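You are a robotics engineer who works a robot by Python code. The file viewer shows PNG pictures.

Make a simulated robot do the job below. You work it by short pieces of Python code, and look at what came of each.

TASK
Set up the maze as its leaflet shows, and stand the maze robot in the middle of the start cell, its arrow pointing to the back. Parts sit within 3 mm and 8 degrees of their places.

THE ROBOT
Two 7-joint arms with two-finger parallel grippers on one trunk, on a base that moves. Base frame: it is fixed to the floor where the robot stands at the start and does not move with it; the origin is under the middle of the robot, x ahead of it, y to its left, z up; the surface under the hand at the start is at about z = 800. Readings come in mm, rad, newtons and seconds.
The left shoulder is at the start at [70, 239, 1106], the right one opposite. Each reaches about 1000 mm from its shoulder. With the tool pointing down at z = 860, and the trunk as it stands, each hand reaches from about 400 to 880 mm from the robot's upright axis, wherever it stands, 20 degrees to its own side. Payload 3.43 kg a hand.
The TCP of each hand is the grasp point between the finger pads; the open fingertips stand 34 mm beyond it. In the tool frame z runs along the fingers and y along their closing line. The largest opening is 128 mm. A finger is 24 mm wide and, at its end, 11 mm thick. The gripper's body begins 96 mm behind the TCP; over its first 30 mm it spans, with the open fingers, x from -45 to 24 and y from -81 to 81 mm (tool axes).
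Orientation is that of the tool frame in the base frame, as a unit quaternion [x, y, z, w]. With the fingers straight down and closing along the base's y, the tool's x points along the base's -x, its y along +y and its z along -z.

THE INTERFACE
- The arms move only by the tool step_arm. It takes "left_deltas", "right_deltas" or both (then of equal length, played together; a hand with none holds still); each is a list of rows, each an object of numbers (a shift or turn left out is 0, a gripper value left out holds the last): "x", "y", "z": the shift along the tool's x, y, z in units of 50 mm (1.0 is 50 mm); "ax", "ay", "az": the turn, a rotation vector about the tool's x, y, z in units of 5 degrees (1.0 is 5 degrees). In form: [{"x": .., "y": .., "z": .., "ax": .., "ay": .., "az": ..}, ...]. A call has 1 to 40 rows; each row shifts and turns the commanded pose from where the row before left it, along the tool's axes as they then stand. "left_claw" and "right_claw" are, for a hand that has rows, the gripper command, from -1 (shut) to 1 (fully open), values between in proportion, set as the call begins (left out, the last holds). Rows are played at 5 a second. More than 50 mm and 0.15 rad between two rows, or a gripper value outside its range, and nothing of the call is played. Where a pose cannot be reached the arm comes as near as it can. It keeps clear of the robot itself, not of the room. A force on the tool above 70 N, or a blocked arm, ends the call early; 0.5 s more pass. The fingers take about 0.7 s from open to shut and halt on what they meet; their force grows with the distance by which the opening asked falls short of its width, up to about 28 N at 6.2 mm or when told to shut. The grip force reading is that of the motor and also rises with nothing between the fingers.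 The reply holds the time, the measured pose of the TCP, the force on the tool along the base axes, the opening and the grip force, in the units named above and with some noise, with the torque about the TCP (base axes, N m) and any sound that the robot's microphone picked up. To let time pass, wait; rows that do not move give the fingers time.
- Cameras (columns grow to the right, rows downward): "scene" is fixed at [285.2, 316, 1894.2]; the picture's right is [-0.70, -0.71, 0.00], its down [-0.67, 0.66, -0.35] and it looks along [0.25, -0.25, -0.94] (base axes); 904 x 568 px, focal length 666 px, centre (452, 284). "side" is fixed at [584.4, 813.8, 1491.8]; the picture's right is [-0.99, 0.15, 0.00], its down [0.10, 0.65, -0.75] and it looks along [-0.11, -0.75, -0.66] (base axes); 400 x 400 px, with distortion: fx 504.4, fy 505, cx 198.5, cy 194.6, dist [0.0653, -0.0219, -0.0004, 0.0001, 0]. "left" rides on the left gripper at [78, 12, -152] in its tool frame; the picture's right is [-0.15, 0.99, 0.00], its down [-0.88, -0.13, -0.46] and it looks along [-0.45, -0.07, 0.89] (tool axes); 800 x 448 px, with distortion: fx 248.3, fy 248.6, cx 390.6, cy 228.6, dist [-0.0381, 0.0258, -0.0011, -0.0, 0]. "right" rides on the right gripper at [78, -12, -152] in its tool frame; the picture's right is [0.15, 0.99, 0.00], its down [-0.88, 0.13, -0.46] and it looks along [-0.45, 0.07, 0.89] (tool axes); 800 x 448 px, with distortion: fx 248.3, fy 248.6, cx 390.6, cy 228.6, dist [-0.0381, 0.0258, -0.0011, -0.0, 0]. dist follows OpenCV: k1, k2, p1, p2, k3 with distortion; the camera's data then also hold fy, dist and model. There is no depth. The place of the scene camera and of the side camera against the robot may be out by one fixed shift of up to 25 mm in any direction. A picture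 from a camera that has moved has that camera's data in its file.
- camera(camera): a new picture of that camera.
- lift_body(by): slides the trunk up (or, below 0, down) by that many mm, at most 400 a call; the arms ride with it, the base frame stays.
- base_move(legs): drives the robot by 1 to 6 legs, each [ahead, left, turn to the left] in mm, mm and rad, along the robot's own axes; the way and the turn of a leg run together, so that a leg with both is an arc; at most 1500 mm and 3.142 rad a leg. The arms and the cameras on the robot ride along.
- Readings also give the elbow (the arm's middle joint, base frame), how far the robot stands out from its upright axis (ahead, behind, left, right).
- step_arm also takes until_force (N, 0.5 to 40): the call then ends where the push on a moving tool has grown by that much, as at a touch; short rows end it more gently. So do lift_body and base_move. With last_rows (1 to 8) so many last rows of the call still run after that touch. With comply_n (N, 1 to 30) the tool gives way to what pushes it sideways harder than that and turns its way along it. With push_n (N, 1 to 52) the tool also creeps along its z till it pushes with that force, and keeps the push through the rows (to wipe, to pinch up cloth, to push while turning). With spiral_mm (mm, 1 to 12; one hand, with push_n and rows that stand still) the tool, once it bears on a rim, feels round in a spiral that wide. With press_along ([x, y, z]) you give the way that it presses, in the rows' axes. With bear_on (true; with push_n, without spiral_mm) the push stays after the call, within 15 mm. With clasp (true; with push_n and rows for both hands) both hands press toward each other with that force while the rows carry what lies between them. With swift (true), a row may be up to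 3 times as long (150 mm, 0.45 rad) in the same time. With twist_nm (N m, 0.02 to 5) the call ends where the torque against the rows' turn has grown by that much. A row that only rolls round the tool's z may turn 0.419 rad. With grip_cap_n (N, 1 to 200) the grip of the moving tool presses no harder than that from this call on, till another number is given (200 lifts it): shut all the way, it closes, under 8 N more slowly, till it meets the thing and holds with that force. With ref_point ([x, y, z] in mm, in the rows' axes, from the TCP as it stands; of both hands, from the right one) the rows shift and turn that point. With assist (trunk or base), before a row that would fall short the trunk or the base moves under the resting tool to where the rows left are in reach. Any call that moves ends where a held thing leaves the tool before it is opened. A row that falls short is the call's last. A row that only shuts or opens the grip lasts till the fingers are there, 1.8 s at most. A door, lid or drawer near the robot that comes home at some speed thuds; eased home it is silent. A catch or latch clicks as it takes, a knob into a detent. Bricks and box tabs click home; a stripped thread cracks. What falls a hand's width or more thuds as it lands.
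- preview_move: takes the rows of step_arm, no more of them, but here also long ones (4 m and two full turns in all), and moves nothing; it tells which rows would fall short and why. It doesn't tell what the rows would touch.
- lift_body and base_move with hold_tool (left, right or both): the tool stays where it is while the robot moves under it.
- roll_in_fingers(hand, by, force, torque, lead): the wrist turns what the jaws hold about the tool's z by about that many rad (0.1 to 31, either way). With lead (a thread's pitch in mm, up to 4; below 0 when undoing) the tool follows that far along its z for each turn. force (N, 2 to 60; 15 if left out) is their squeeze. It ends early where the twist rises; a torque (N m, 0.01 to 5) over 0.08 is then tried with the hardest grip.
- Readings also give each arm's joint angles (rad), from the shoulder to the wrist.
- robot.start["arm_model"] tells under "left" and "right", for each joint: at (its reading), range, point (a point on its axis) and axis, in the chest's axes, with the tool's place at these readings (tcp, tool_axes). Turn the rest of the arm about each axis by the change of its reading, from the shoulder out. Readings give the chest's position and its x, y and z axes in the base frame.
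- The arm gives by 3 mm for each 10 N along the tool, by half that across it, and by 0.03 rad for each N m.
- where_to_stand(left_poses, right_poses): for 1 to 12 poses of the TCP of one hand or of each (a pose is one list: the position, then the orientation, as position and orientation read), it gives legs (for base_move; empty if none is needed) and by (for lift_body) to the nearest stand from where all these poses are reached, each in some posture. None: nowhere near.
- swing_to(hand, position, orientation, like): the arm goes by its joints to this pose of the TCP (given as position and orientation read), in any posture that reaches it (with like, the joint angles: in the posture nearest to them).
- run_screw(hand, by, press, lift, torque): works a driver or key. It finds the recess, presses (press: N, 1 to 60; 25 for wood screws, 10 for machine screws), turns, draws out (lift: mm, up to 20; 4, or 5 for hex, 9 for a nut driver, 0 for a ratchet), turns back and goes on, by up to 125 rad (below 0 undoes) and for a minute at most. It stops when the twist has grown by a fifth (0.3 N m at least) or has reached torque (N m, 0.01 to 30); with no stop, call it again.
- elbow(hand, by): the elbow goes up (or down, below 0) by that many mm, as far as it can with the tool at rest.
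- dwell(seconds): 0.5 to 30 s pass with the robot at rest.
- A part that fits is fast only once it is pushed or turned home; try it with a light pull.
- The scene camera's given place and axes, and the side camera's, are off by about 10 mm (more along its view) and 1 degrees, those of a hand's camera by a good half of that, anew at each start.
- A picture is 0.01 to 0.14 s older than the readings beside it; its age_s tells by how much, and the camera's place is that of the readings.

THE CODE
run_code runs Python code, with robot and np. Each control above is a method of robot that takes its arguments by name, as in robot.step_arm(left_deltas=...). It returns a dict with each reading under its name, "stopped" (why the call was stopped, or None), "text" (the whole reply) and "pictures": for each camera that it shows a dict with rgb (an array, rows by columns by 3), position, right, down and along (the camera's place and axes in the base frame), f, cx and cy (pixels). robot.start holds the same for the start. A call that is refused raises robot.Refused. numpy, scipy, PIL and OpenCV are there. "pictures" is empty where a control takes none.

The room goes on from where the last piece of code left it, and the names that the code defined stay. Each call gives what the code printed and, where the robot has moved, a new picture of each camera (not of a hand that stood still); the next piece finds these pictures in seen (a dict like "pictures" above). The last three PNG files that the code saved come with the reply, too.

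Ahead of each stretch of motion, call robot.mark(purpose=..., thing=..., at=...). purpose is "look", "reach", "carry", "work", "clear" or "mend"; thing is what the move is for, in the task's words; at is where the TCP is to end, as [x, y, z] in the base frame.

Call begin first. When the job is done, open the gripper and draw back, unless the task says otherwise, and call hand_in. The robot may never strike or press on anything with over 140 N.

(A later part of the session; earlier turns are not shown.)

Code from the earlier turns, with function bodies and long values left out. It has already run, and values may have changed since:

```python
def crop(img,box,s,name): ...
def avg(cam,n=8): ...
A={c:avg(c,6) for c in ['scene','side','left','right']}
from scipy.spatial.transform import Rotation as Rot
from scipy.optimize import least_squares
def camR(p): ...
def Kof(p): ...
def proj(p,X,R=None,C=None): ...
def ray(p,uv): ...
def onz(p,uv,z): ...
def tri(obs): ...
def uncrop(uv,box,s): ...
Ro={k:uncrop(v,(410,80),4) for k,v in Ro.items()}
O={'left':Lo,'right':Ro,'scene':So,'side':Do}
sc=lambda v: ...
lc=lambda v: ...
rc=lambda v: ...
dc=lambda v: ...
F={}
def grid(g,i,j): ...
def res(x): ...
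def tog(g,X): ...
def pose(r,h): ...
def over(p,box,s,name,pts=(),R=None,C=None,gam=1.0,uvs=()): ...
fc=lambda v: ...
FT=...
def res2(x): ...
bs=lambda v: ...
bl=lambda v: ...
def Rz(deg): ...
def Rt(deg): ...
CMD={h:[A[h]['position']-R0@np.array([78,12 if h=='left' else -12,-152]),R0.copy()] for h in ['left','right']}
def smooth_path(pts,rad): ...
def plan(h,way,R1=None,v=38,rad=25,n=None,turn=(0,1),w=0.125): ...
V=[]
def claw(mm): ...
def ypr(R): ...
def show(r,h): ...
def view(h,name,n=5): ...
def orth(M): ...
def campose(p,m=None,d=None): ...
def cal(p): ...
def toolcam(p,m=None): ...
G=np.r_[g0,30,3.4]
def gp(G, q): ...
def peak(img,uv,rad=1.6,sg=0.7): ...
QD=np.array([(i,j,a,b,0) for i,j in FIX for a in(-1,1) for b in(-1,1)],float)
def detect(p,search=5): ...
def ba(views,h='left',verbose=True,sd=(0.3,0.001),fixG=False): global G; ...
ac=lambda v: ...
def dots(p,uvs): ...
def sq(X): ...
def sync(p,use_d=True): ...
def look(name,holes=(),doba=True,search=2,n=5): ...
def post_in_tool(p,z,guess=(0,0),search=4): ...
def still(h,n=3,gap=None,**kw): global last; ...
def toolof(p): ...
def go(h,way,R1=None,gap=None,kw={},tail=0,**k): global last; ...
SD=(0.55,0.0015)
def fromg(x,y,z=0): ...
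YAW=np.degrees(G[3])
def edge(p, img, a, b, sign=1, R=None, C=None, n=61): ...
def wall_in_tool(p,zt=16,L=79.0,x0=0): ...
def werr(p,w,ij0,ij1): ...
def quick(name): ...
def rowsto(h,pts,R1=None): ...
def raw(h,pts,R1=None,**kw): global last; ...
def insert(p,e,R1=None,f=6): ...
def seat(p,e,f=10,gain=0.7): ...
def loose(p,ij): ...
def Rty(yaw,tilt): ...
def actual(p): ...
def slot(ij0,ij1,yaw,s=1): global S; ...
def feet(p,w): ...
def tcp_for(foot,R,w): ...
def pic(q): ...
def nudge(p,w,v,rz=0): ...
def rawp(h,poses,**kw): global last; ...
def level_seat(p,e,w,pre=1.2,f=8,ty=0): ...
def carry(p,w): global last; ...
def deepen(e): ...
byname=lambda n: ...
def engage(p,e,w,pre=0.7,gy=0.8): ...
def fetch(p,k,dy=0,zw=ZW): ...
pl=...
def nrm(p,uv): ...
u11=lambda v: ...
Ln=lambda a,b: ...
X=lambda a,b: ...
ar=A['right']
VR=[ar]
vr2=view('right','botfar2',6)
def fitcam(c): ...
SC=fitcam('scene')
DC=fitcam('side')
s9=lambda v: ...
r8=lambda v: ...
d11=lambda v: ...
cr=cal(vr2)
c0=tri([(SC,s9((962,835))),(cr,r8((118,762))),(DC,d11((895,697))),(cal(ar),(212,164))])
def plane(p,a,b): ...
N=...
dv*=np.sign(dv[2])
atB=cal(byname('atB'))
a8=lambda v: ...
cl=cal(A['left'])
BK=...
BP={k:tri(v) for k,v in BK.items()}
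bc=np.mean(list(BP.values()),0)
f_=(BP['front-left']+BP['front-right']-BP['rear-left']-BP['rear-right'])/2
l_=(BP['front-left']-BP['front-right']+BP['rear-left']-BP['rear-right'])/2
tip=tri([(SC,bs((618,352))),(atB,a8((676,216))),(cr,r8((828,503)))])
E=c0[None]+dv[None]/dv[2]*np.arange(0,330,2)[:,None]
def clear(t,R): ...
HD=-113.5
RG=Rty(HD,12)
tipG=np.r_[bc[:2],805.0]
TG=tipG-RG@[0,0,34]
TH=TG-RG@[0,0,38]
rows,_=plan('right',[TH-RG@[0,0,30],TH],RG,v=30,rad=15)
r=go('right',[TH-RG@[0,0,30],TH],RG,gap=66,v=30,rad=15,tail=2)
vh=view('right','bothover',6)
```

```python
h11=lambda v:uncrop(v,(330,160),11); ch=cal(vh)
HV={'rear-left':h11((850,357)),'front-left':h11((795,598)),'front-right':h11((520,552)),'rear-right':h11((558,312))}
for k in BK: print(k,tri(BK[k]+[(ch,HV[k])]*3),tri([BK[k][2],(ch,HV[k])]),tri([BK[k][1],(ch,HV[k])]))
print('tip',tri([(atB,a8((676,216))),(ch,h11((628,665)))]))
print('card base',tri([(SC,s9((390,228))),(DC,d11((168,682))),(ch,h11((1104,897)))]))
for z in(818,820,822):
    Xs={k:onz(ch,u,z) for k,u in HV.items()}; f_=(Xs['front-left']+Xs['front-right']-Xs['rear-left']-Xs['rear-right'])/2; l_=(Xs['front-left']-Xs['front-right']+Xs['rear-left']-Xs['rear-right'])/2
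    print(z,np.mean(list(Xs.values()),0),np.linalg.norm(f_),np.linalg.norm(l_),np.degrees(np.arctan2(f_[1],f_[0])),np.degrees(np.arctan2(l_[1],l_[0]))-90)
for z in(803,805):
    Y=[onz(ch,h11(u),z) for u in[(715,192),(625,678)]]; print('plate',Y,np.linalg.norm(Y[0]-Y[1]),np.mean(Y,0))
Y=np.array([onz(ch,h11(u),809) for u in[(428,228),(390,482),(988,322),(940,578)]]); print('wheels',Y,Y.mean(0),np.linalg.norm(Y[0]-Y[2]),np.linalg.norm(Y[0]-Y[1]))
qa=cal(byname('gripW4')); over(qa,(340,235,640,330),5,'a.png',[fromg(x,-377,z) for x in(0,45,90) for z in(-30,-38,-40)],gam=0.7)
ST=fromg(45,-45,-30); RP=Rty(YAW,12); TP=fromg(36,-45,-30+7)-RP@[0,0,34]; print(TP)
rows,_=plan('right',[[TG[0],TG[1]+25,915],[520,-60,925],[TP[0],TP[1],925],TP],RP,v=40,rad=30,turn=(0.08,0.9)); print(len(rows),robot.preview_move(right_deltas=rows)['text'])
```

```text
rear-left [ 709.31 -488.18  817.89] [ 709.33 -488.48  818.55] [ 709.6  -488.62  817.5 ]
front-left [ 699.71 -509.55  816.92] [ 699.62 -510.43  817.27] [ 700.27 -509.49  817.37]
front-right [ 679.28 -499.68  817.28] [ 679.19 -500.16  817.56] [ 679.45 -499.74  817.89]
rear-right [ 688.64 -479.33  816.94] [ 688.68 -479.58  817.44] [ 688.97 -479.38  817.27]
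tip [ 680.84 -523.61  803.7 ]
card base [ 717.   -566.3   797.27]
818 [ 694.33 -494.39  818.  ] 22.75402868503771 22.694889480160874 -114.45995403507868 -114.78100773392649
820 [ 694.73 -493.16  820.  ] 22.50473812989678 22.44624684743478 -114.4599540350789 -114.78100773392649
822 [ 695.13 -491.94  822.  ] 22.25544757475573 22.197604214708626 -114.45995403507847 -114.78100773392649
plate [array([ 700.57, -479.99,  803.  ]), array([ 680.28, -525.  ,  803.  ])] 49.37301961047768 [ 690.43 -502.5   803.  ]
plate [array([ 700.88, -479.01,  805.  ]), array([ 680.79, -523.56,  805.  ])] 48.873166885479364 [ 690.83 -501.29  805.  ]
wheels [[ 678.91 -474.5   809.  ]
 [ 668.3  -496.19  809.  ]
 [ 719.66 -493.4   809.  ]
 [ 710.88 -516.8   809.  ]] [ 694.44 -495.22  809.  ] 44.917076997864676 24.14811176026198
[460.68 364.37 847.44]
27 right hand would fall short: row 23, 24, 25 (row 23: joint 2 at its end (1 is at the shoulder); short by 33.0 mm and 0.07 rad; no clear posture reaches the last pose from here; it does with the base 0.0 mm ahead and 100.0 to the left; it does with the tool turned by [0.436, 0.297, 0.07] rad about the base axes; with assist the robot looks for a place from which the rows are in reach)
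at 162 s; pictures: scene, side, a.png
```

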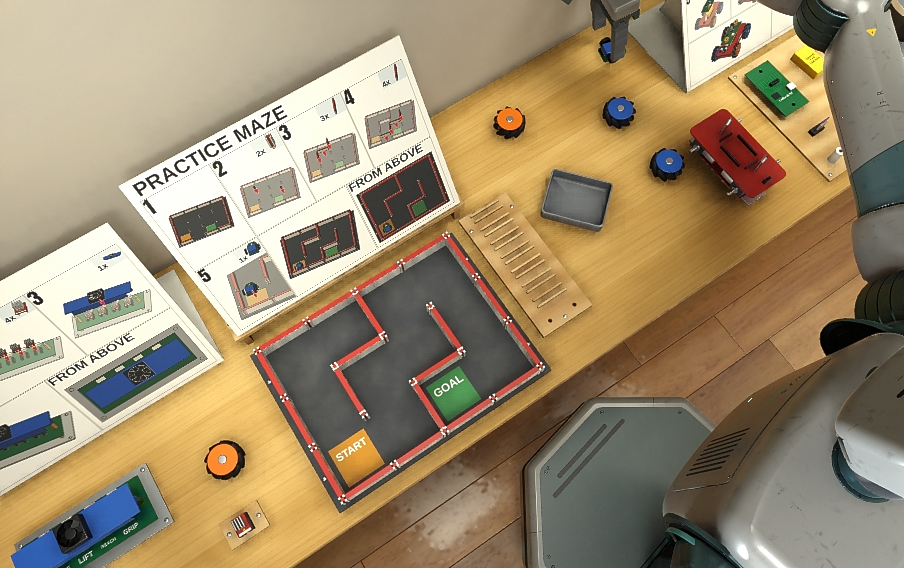

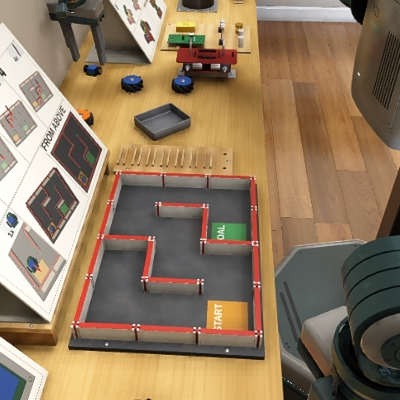

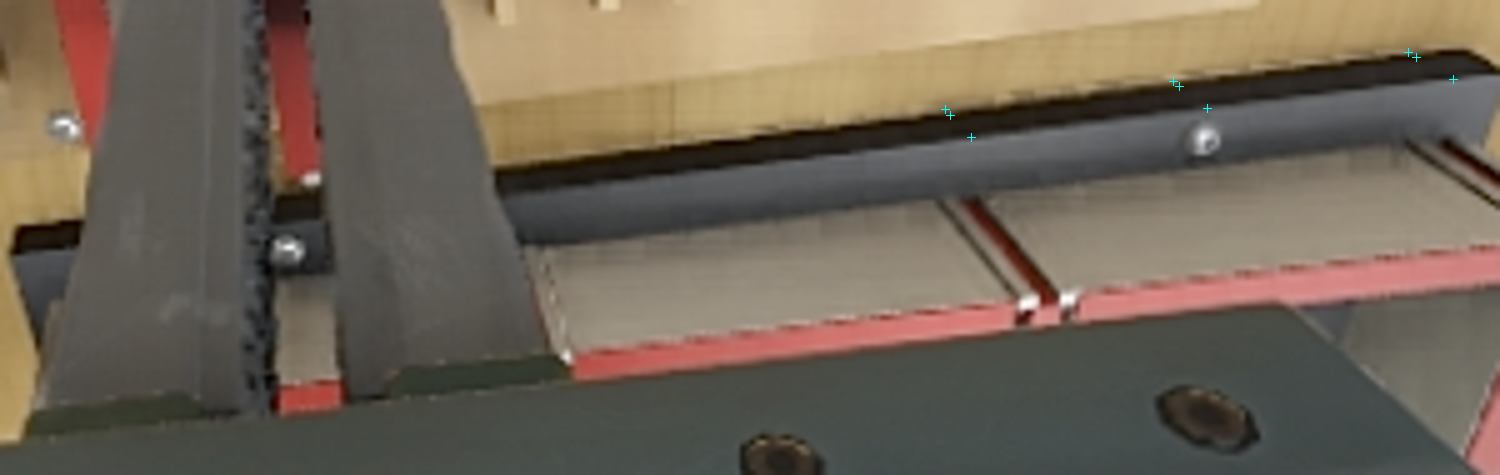

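```python
cp=cal(pl)
print('wall',onz(cp,(480,220),0),onz(cp,(598,3),0))
print('bar',[onz(cp,u,z) for z in(30,) for u in[(0,52),(172,82),(130,85),(433,172),(470,217)]])
print('base outline',[onz(cp,u,200) for u in[(118,35),(245,65),(287,5)]])
print([onz(cal(A['left']),u,200) for u in[(210,5),(222,35),(285,85),(350,80),(386,20)]])
sync(vh); HD=-114.6; RG=Rty(HD,12); tipG=np.array([694.2,-495.4,804.5]); TG=tipG-RG@[0,0,34]
r=go('right',[TG],RG,v=14,gap=60,kw={})
vg0=view('right','botat',5); print(toolof(vg0)[0]-TG)
over(vg0,(330,160,460,260),11,'a.png',gam=0.7)
over(pl,(0,0,400,200),4,'b.png',gam=0.6)
```

```text
wall [ 783.89 1120.68    0.  ] [ -63.25 1295.99    0.  ]
bar [array([ 363.68, -713.03,   30.  ]), array([ 353.79, -210.18,   30.  ]), array([ 386.53, -363.86,   30.  ]), array([571.87, 836.74,  30.  ]), array([ 762.33, 1054.75,   30.  ])]
base outline [array([ 254.95, -192.89,  200.  ]), array([275.12, 154.71, 200.  ]), array([114.15, 294.53, 200.  ])]
[array([  18.16, -295.65,  200.  ]), array([  93.75, -293.97,  200.  ]), array([ 264.2, -131.3,  200. ]), array([283.43, 109.05, 200.  ]), array([130.79, 265.21, 200.  ])]
t=163.4 right pos [ 695.5 -492.7  839.2] cmd [ 697.14 -488.97  837.76] ypr [-114.33    4.86  -10.92] cmd [-114.12    4.97  -10.94] F [-0.4, -0.8, 0.0] T [-0.02, -0.05, 0.02] gap 60.1 grip 0.0 stop None
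[-1.26 -2.61  1.58]
at 163 s; pictures: scene, right, side, a.png, b.png
```

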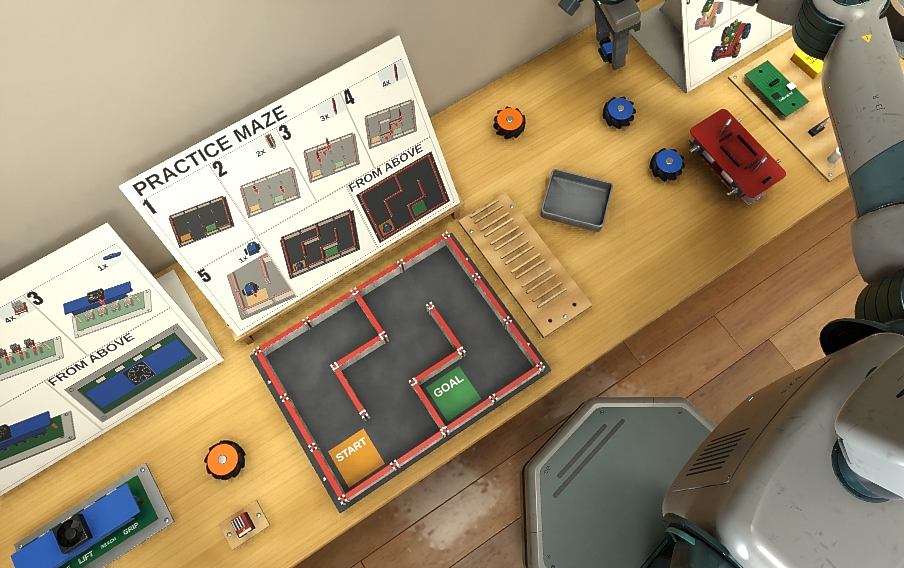

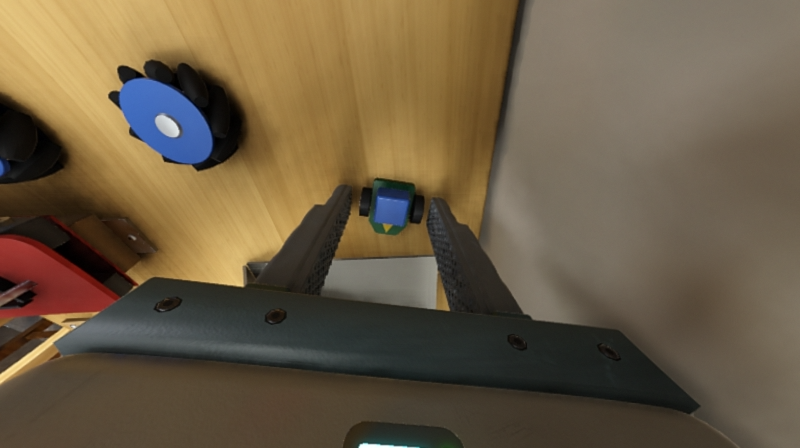

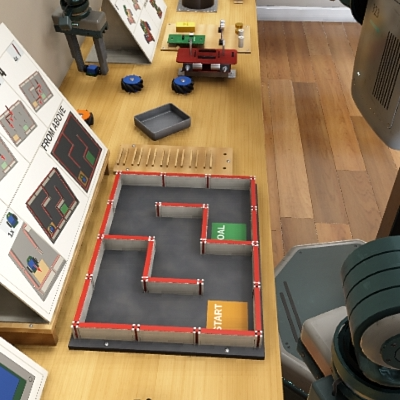

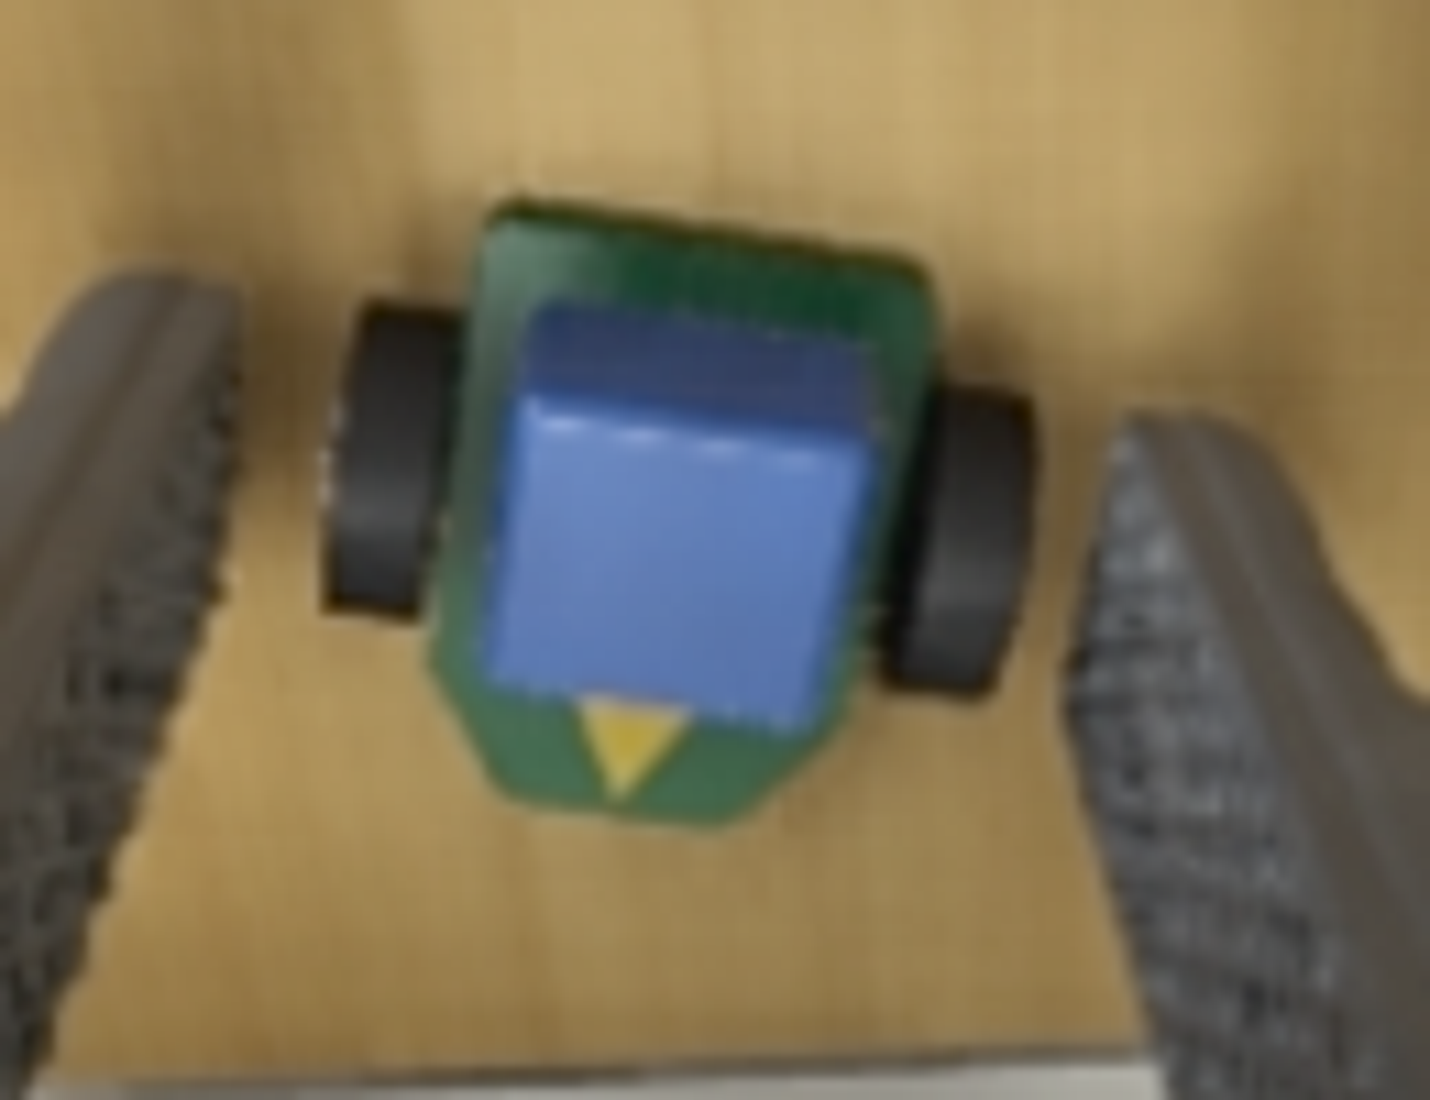

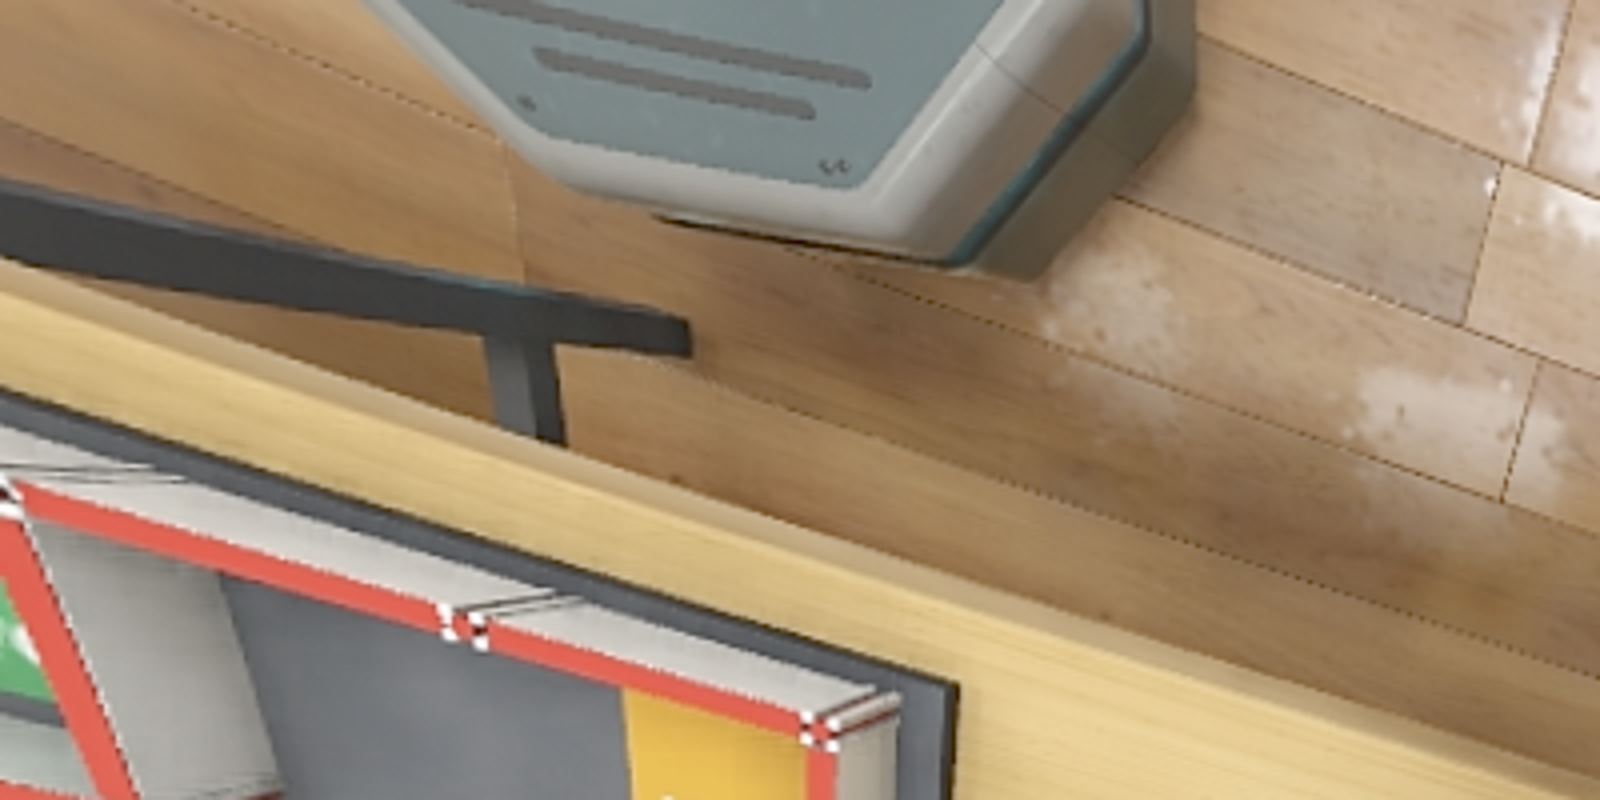

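```python
r=still('right',4,gap=0,grip_cap_n=20)
vg=view('right','botgrip',6); print(toolof(vg)[0])
over(vg,(350,165,440,250),14,'a.png',gam=0.7)
sync(vg); c=CMD['right'][0]
wayR=[[c[0]+3,c[1]+12,915],[TP[0]+8,TP[1]-170,915]]
rows,_=plan('right',wayR,RP,v=40,rad=30,turn=(0.08,0.95)); print(len(rows),robot.preview_move(right_deltas=rows)['text'])
rows,_=plan('right',wayR+[[TP[0],TP[1]-170,TP[2]]],RP,v=40,rad=10,turn=(0.08,0.85)); print(len(rows),robot.preview_move(right_deltas=rows)['text'])
print(r['robot x, y, heading'])
```

```text
t=164.7 right pos [ 695.4 -492.3  838.8] cmd [ 697.14 -488.97  837.76] ypr [-114.34    4.76  -10.86] cmd [-114.12    4.97  -10.94] F [0.0, 1.2, -0.5] T [-0.03, 0.04, 0.02] gap 44.9 grip 16.9 stop None
[ 695.36 -491.44  839.27]
22 every row is in reach
24 every row is in reach
[-1.8, -2.0, 0.004]
at 165 s; pictures: scene, right, side, a.png
```

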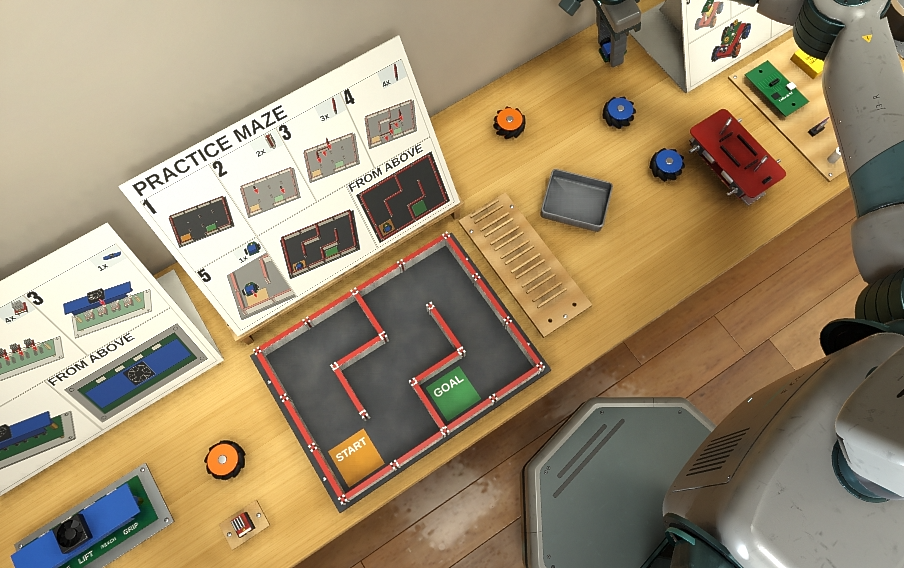

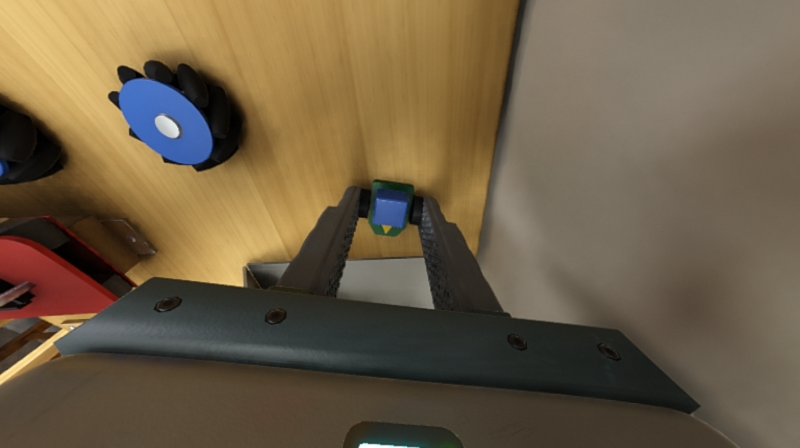

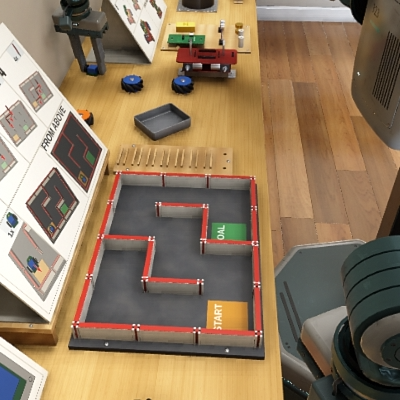

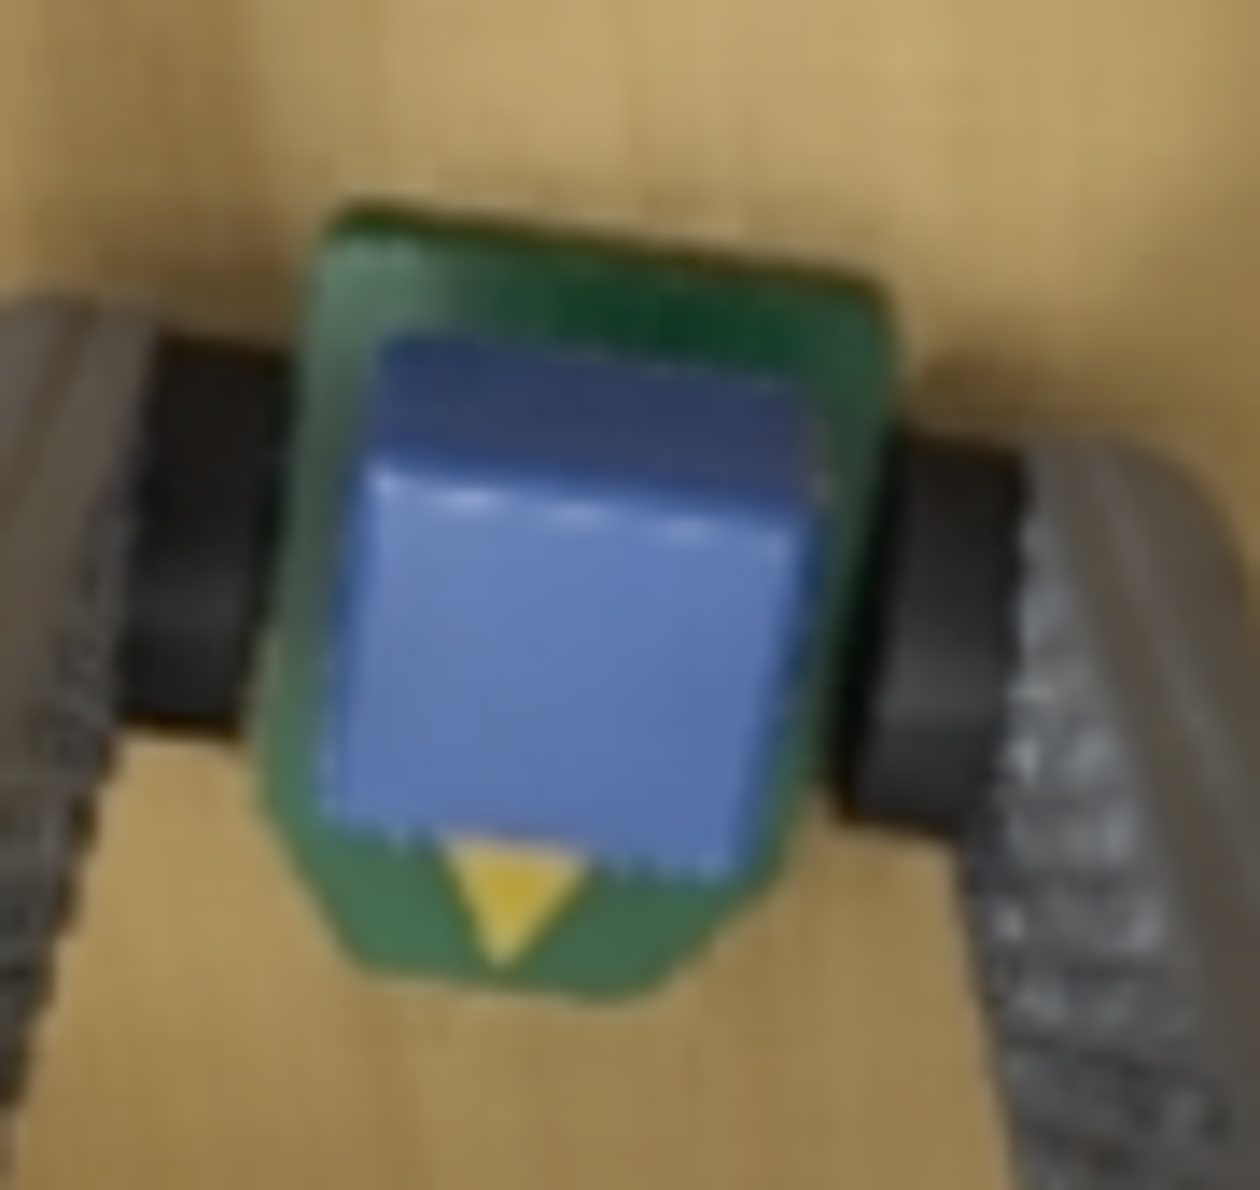

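```python
g14=lambda v:uncrop(v,(350,165),14); cg=cal(vg); tg,Rg=toolof(vg)
Yr,Yf=onz(cg,g14((610,268)),803.3),onz(cg,g14((500,988)),803.3); print(Yr,Yf,np.linalg.norm(Yr-Yf),np.degrees(np.arctan2(*(Yf-Yr)[[1,0]])))
Bg=np.array([onz(cg,g14(u),818.5) for u in[(365,462),(815,518),(742,882),(322,825)]]); print(Bg.mean(0),np.linalg.norm((Bg.mean(0)-(Yr+Yf)/2)[:2]))
hd=np.degrees(np.arctan2(*(Yf-Yr)[[1,0]])); ob=np.r_[((Yr+Yf)/2)[:2],798.0]
oT=Rg.T@(ob-tg); RoT=Rg.T@Rz(hd); print(oT)
RP=Rz(YAW)@RoT.T; TP=ST-RP@oT; print(TP,ypr(RP))
robot.mark(purpose='carry',thing='maze robot',at=list(TP))
r=go('right',[[c[0]+3,c[1]+12,915],[TP[0],TP[1]-170,905]],RP,v=40,rad=30,turn=(0.08,0.95))
assert r['stopped'] is None and r['right_finger_gap']>40
r=robot.base_move(legs=[[0,170,0]]); last=r; show(r,'right'); print(r['robot x, y, heading'],r['right_joint angles'])
def quickR(name,search=5,sd=(3,0.004),h='right'):
    p=view(h,name,6); p['holes']=[]; p['tool']=toolof(p); detect(p,search)
    for it in range(2):
        if len(p['obs'])<4: print('few dots'); break
        def f(d):
            R,C=campose(p,None,d); e=proj(p,gp(G,p['obs'][:,:5]),R,C)-p['obs'][:,5:]; p['e']=e
            return np.r_[d[:2]/sd[0],d[2]/0.8,d[3:5]/0.002,d[5]/sd[1],(e/0.35).ravel()]
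        s=least_squares(f,np.zeros(6),loss='soft_l1',f_scale=2,x_scale='jac'); p['d']=s.x; f(s.x)
        if it==0: detect(p,1.5)
    if 'd' in p: print(name,len(p['obs']),'rms %.2f'%np.sqrt((p['e']**2).mean()),'tool',p['tool'][0]+p['d'][:3],'d',p['d'][:3],np.degrees(p['d'][3:]))
    return p
def botpose(p):
    t,R=actual(p); o=t+R@oT; print('robot minus cell middle (grid axes)',tog(G,o)-tog(G,ST),'ypr',Rot.from_matrix(Rz(-YAW)@R@RoT).as_euler('zyx',degrees=True)); return o-ST
pr=quickR('overStart',7); botpose(pr)
SQ=[fromg(45+a,-45+b,-30) for a in(-31.8,31.8) for b in(-31.8,31.8)]
over(cal(pr),(310,110,480,260),8,'a.png',list(gp(G,QD))+SQ,gam=0.8)
over(pr,(350,165,440,250),14,'b.png',gam=0.7,uvs=[g14(u) for u in[(610,268),(500,988),(365,462),(815,518),(742,882),(322,825)]])
```

```text
[ 699.85 -481.49  803.3 ] [ 679.38 -526.94  803.3 ] 49.84590617221577 -114.24780342279017
[ 693.34 -495.87  818.5 ] 9.135841861173358
[-5.28  0.05 43.26]
[462.7  363.95 848.45] [-12.32 -11.56  -2.37]
t=169.5 right pos [464.5 193.8 908. ] cmd [462.7  193.95 905.  ] ypr [-12.37 -11.63  -2.42] cmd [-12.32 -11.56  -2.37] F [0.2, -0.4, -0.5] T [0.01, -0.03, -0.03] gap 44.9 grip 16.9 stop None
t=171.5 right pos [464.7 368.8 906.5] cmd [462.7  193.95 905.  ] ypr [-12.25 -11.52  -2.4 ] cmd [-12.32 -11.56  -2.37] F [0.4, -1.0, -0.5] T [-0.02, 0.0, -0.01] gap 44.9 grip 16.1 stop None
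[-0.6, 171.5, 0.003] [1.747, -0.187, -1.646, 1.693, -1.595, 1.543, -1.052]
overStart 36 rms 0.28 tool [463.16 369.36 906.56] d [-1.02 -0.69 -0.5 ] [ 0.08  0.12 -0.01]
robot minus cell middle (grid axes) [-0.73  5.35 58.07] ypr [ 0.11  0.15 -0.09]
at 172 s; pictures: scene, right, left, side, a.png, b.png
```

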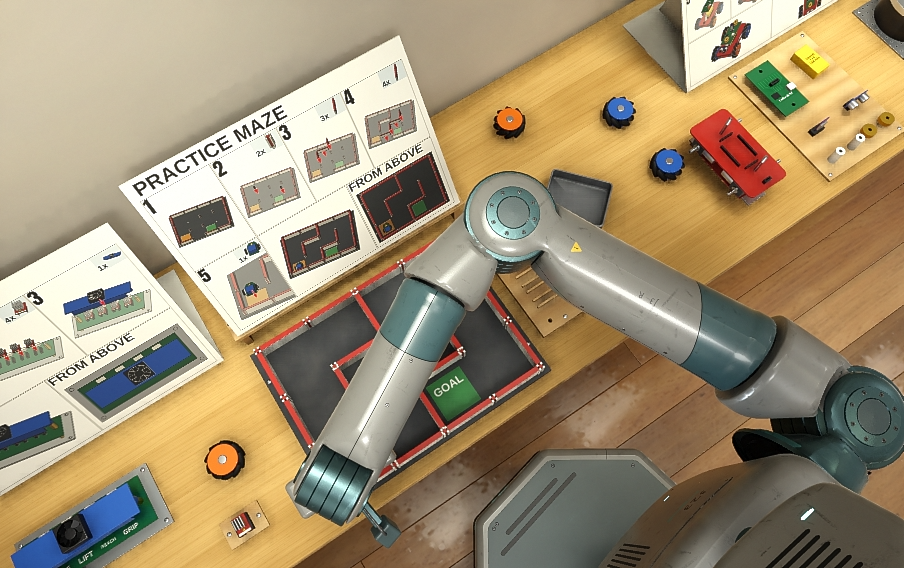

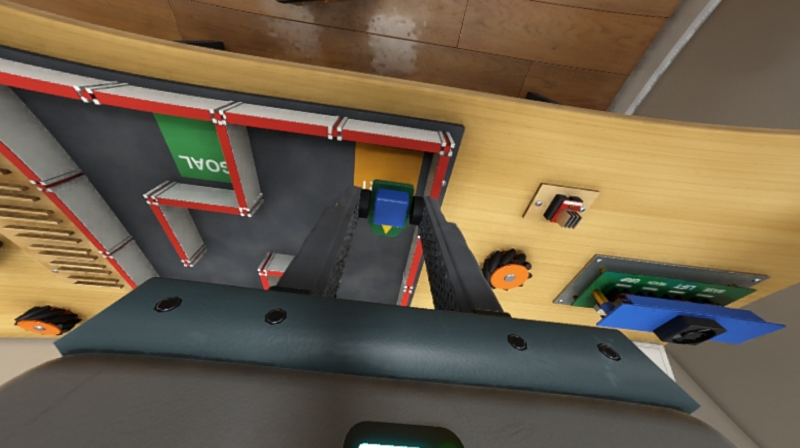

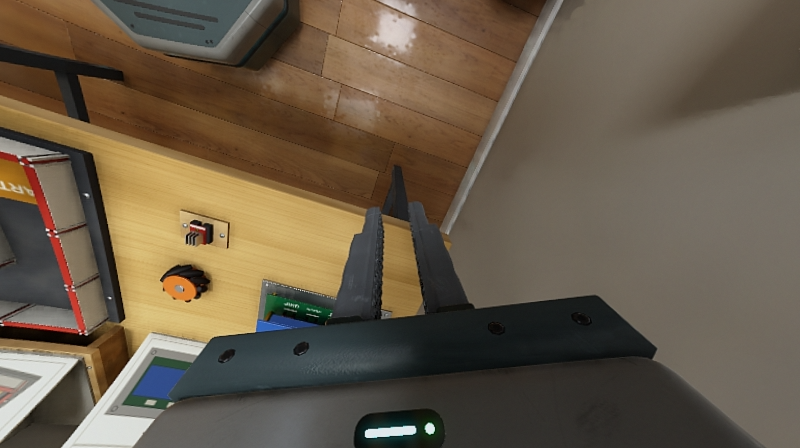

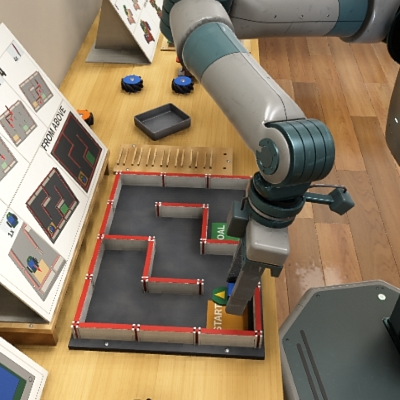

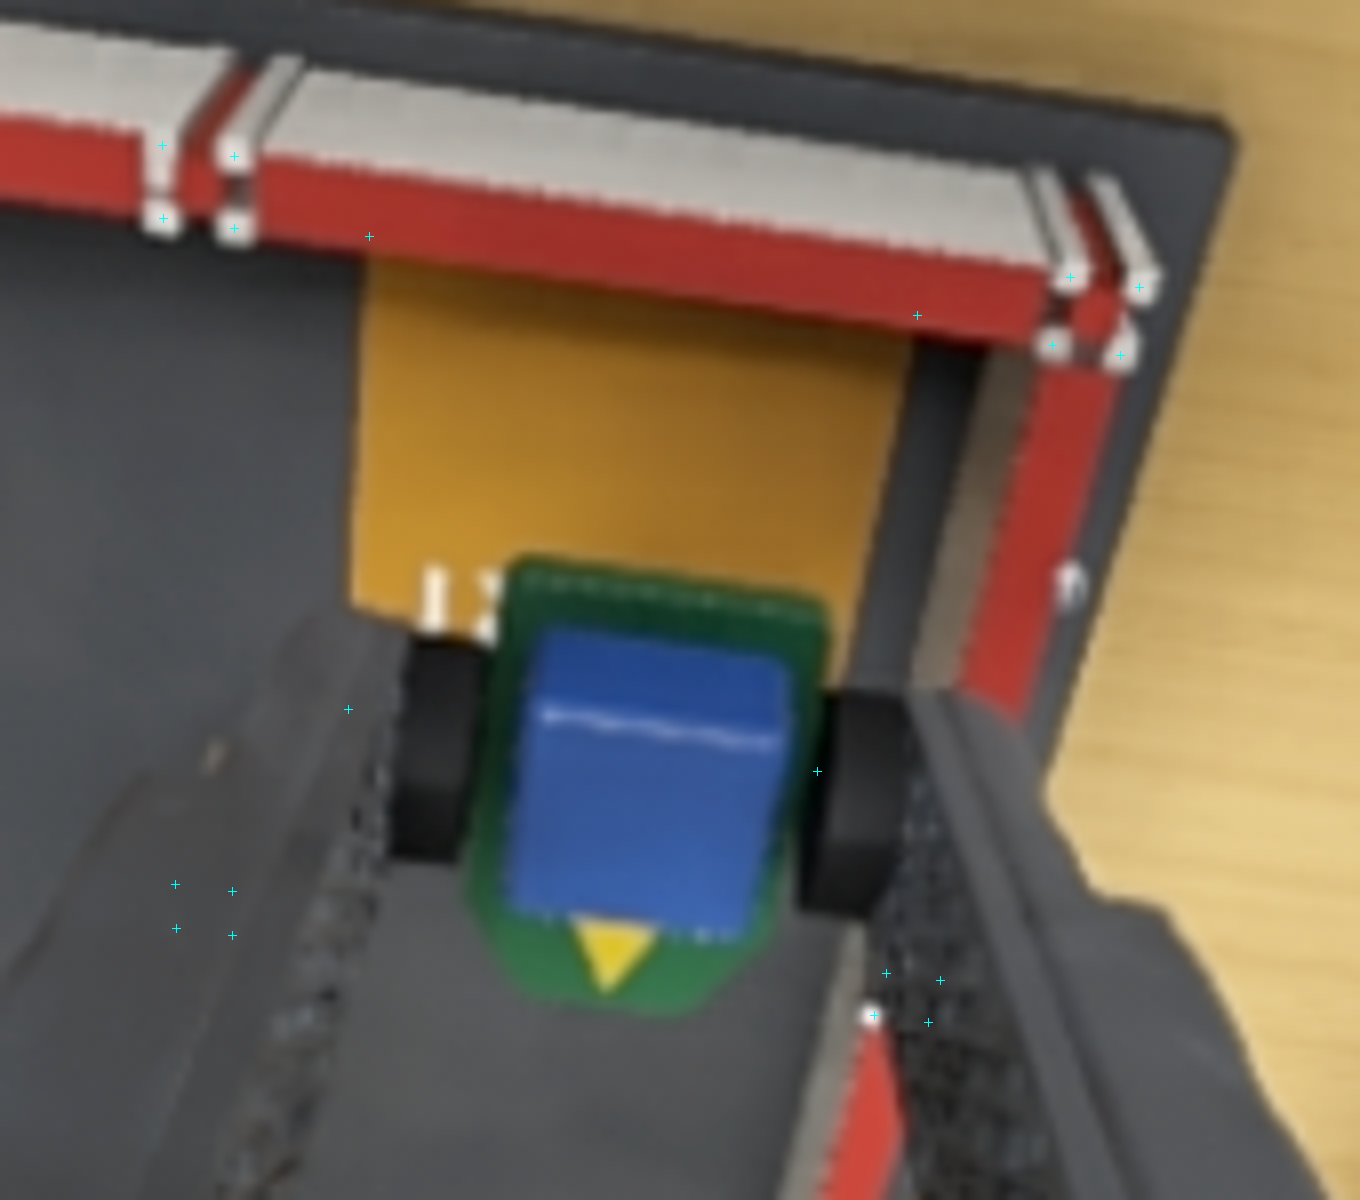

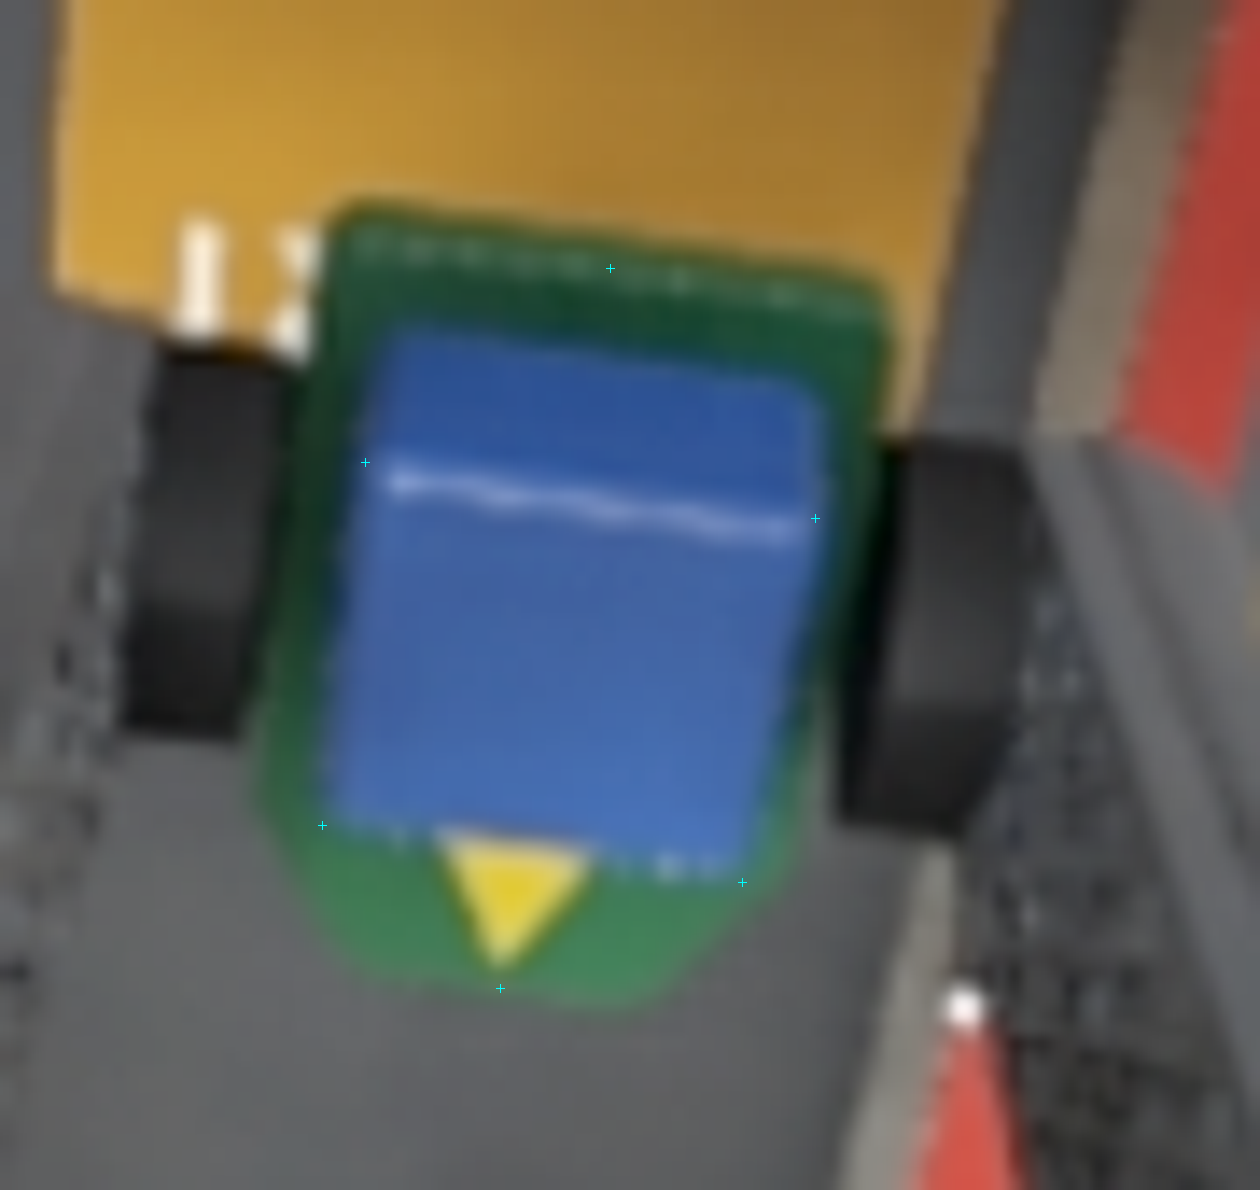

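```python
sync(pr)
r=go('right',[TP+[0,0,42],TP+[0,0,7]],RP,v=14,rad=5,tail=2,turn=(0,0.4))
pr=quickR('lowStart',5); eb=botpose(pr)
over(cal(pr),(310,120,480,270),8,'a.png',list(gp(G,QD))+SQ,gam=0.8)
```

```text
t=173.4 right pos [463.8 363.1 855.3] cmd [462.7  363.95 855.45] ypr [-12.25 -11.64  -2.41] cmd [-12.32 -11.56  -2.37] F [0.7, 0.0, -0.8] T [-0.02, 0.01, -0.02] gap 44.9 grip 17.0 stop None
lowStart 12 rms 0.16 tool [463.49 362.78 855.42] d [-0.69 -0.89  0.1 ] [0.11 0.03 0.02]
robot minus cell middle (grid axes) [ 1.05 -0.96  6.98] ypr [ 0.11 -0.06  0.01]
at 173 s; pictures: scene, right, side, a.png
```

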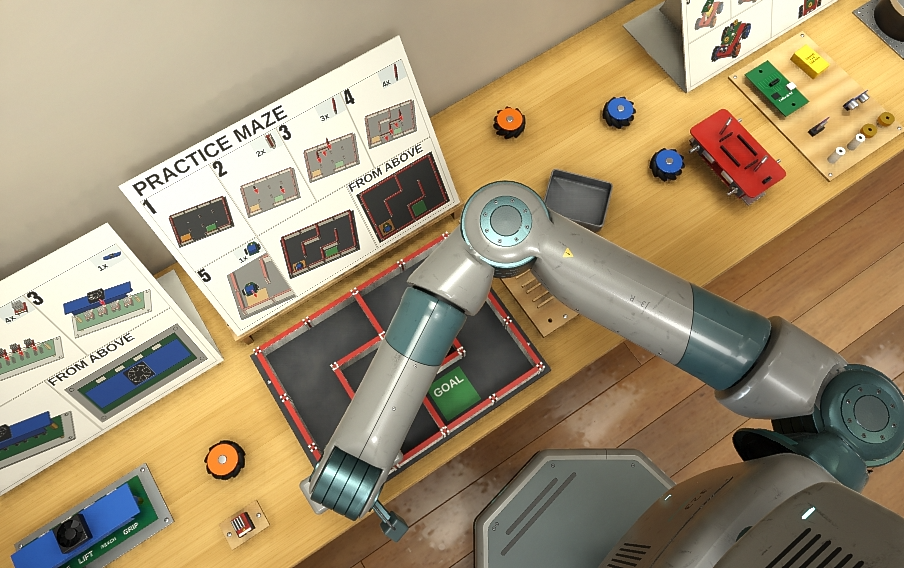

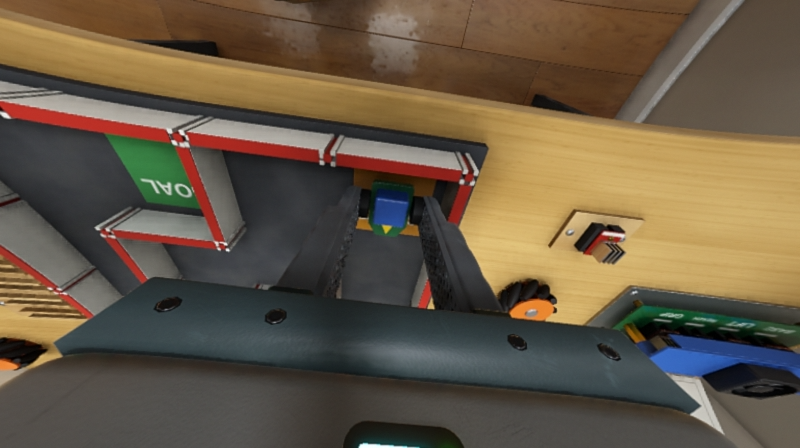

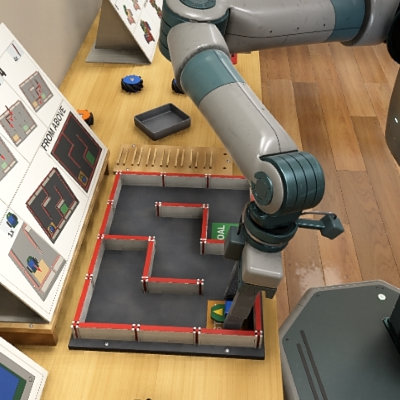

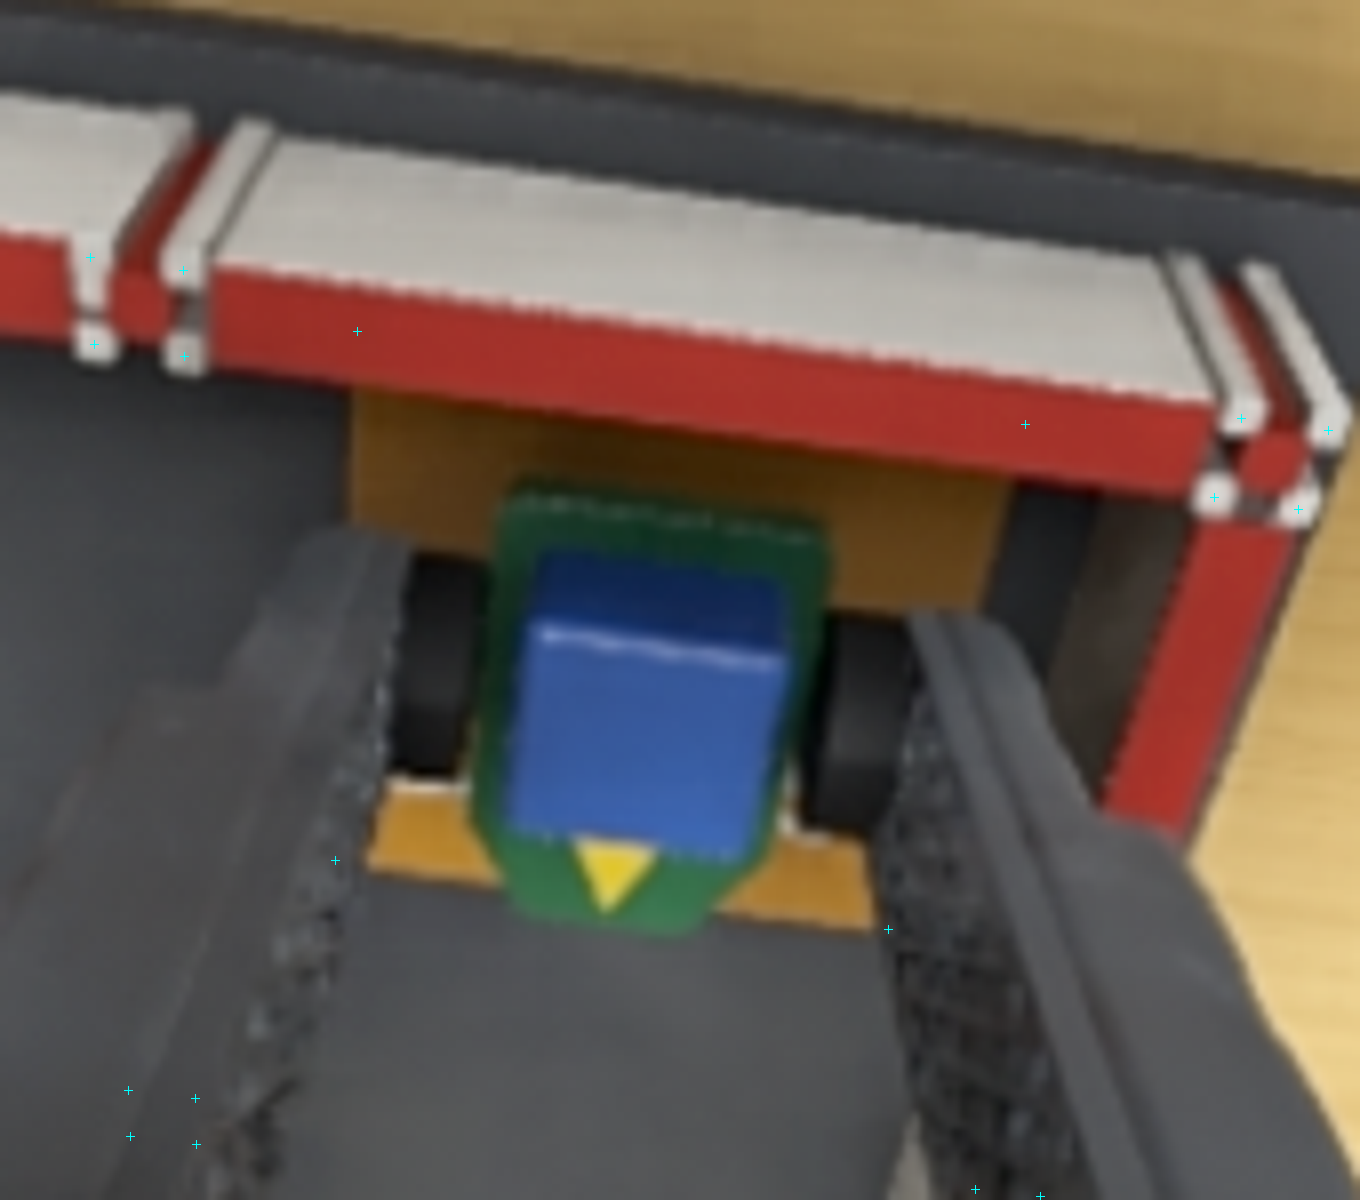

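```python
sync(pr); c=CMD['right'][0]; b=c-np.r_[eb[:2]*0.75,0]
r=raw('right',[b-[0,0,z] for z in(2,4.5,6.5,8,9.5,10,10)],until_force=4)
pr=quickR('downStart',5); eb=botpose(pr)
over(cal(pr),(310,120,480,270),8,'a.png',list(gp(G,QD))+SQ,gam=0.8)
```

```text
t=175.2 right pos [463.1 365.5 849.9] cmd [462.86 363.64 845.42] ypr [-12.25 -11.64  -2.41] cmd [-12.22 -11.62  -2.35] F [-0.6, -0.6, 0.6] T [0.01, -0.03, 0.03] gap 44.9 grip 16.5 stop stopped in row 7 (right hand): the force on the tool changed by as much as was asked; the commanded pose now lies on the row's line, as far along as the tool got
downStart 12 rms 0.22 tool [462.58 365.06 847.98] d [-0.93 -1.18 -0.32] [0.06 0.02 0.05]
robot minus cell middle (grid axes) [-0.31  1.08 -0.46] ypr [ 0.12 -0.04 -0.02]
at 175 s; pictures: scene, right, side, a.png
```

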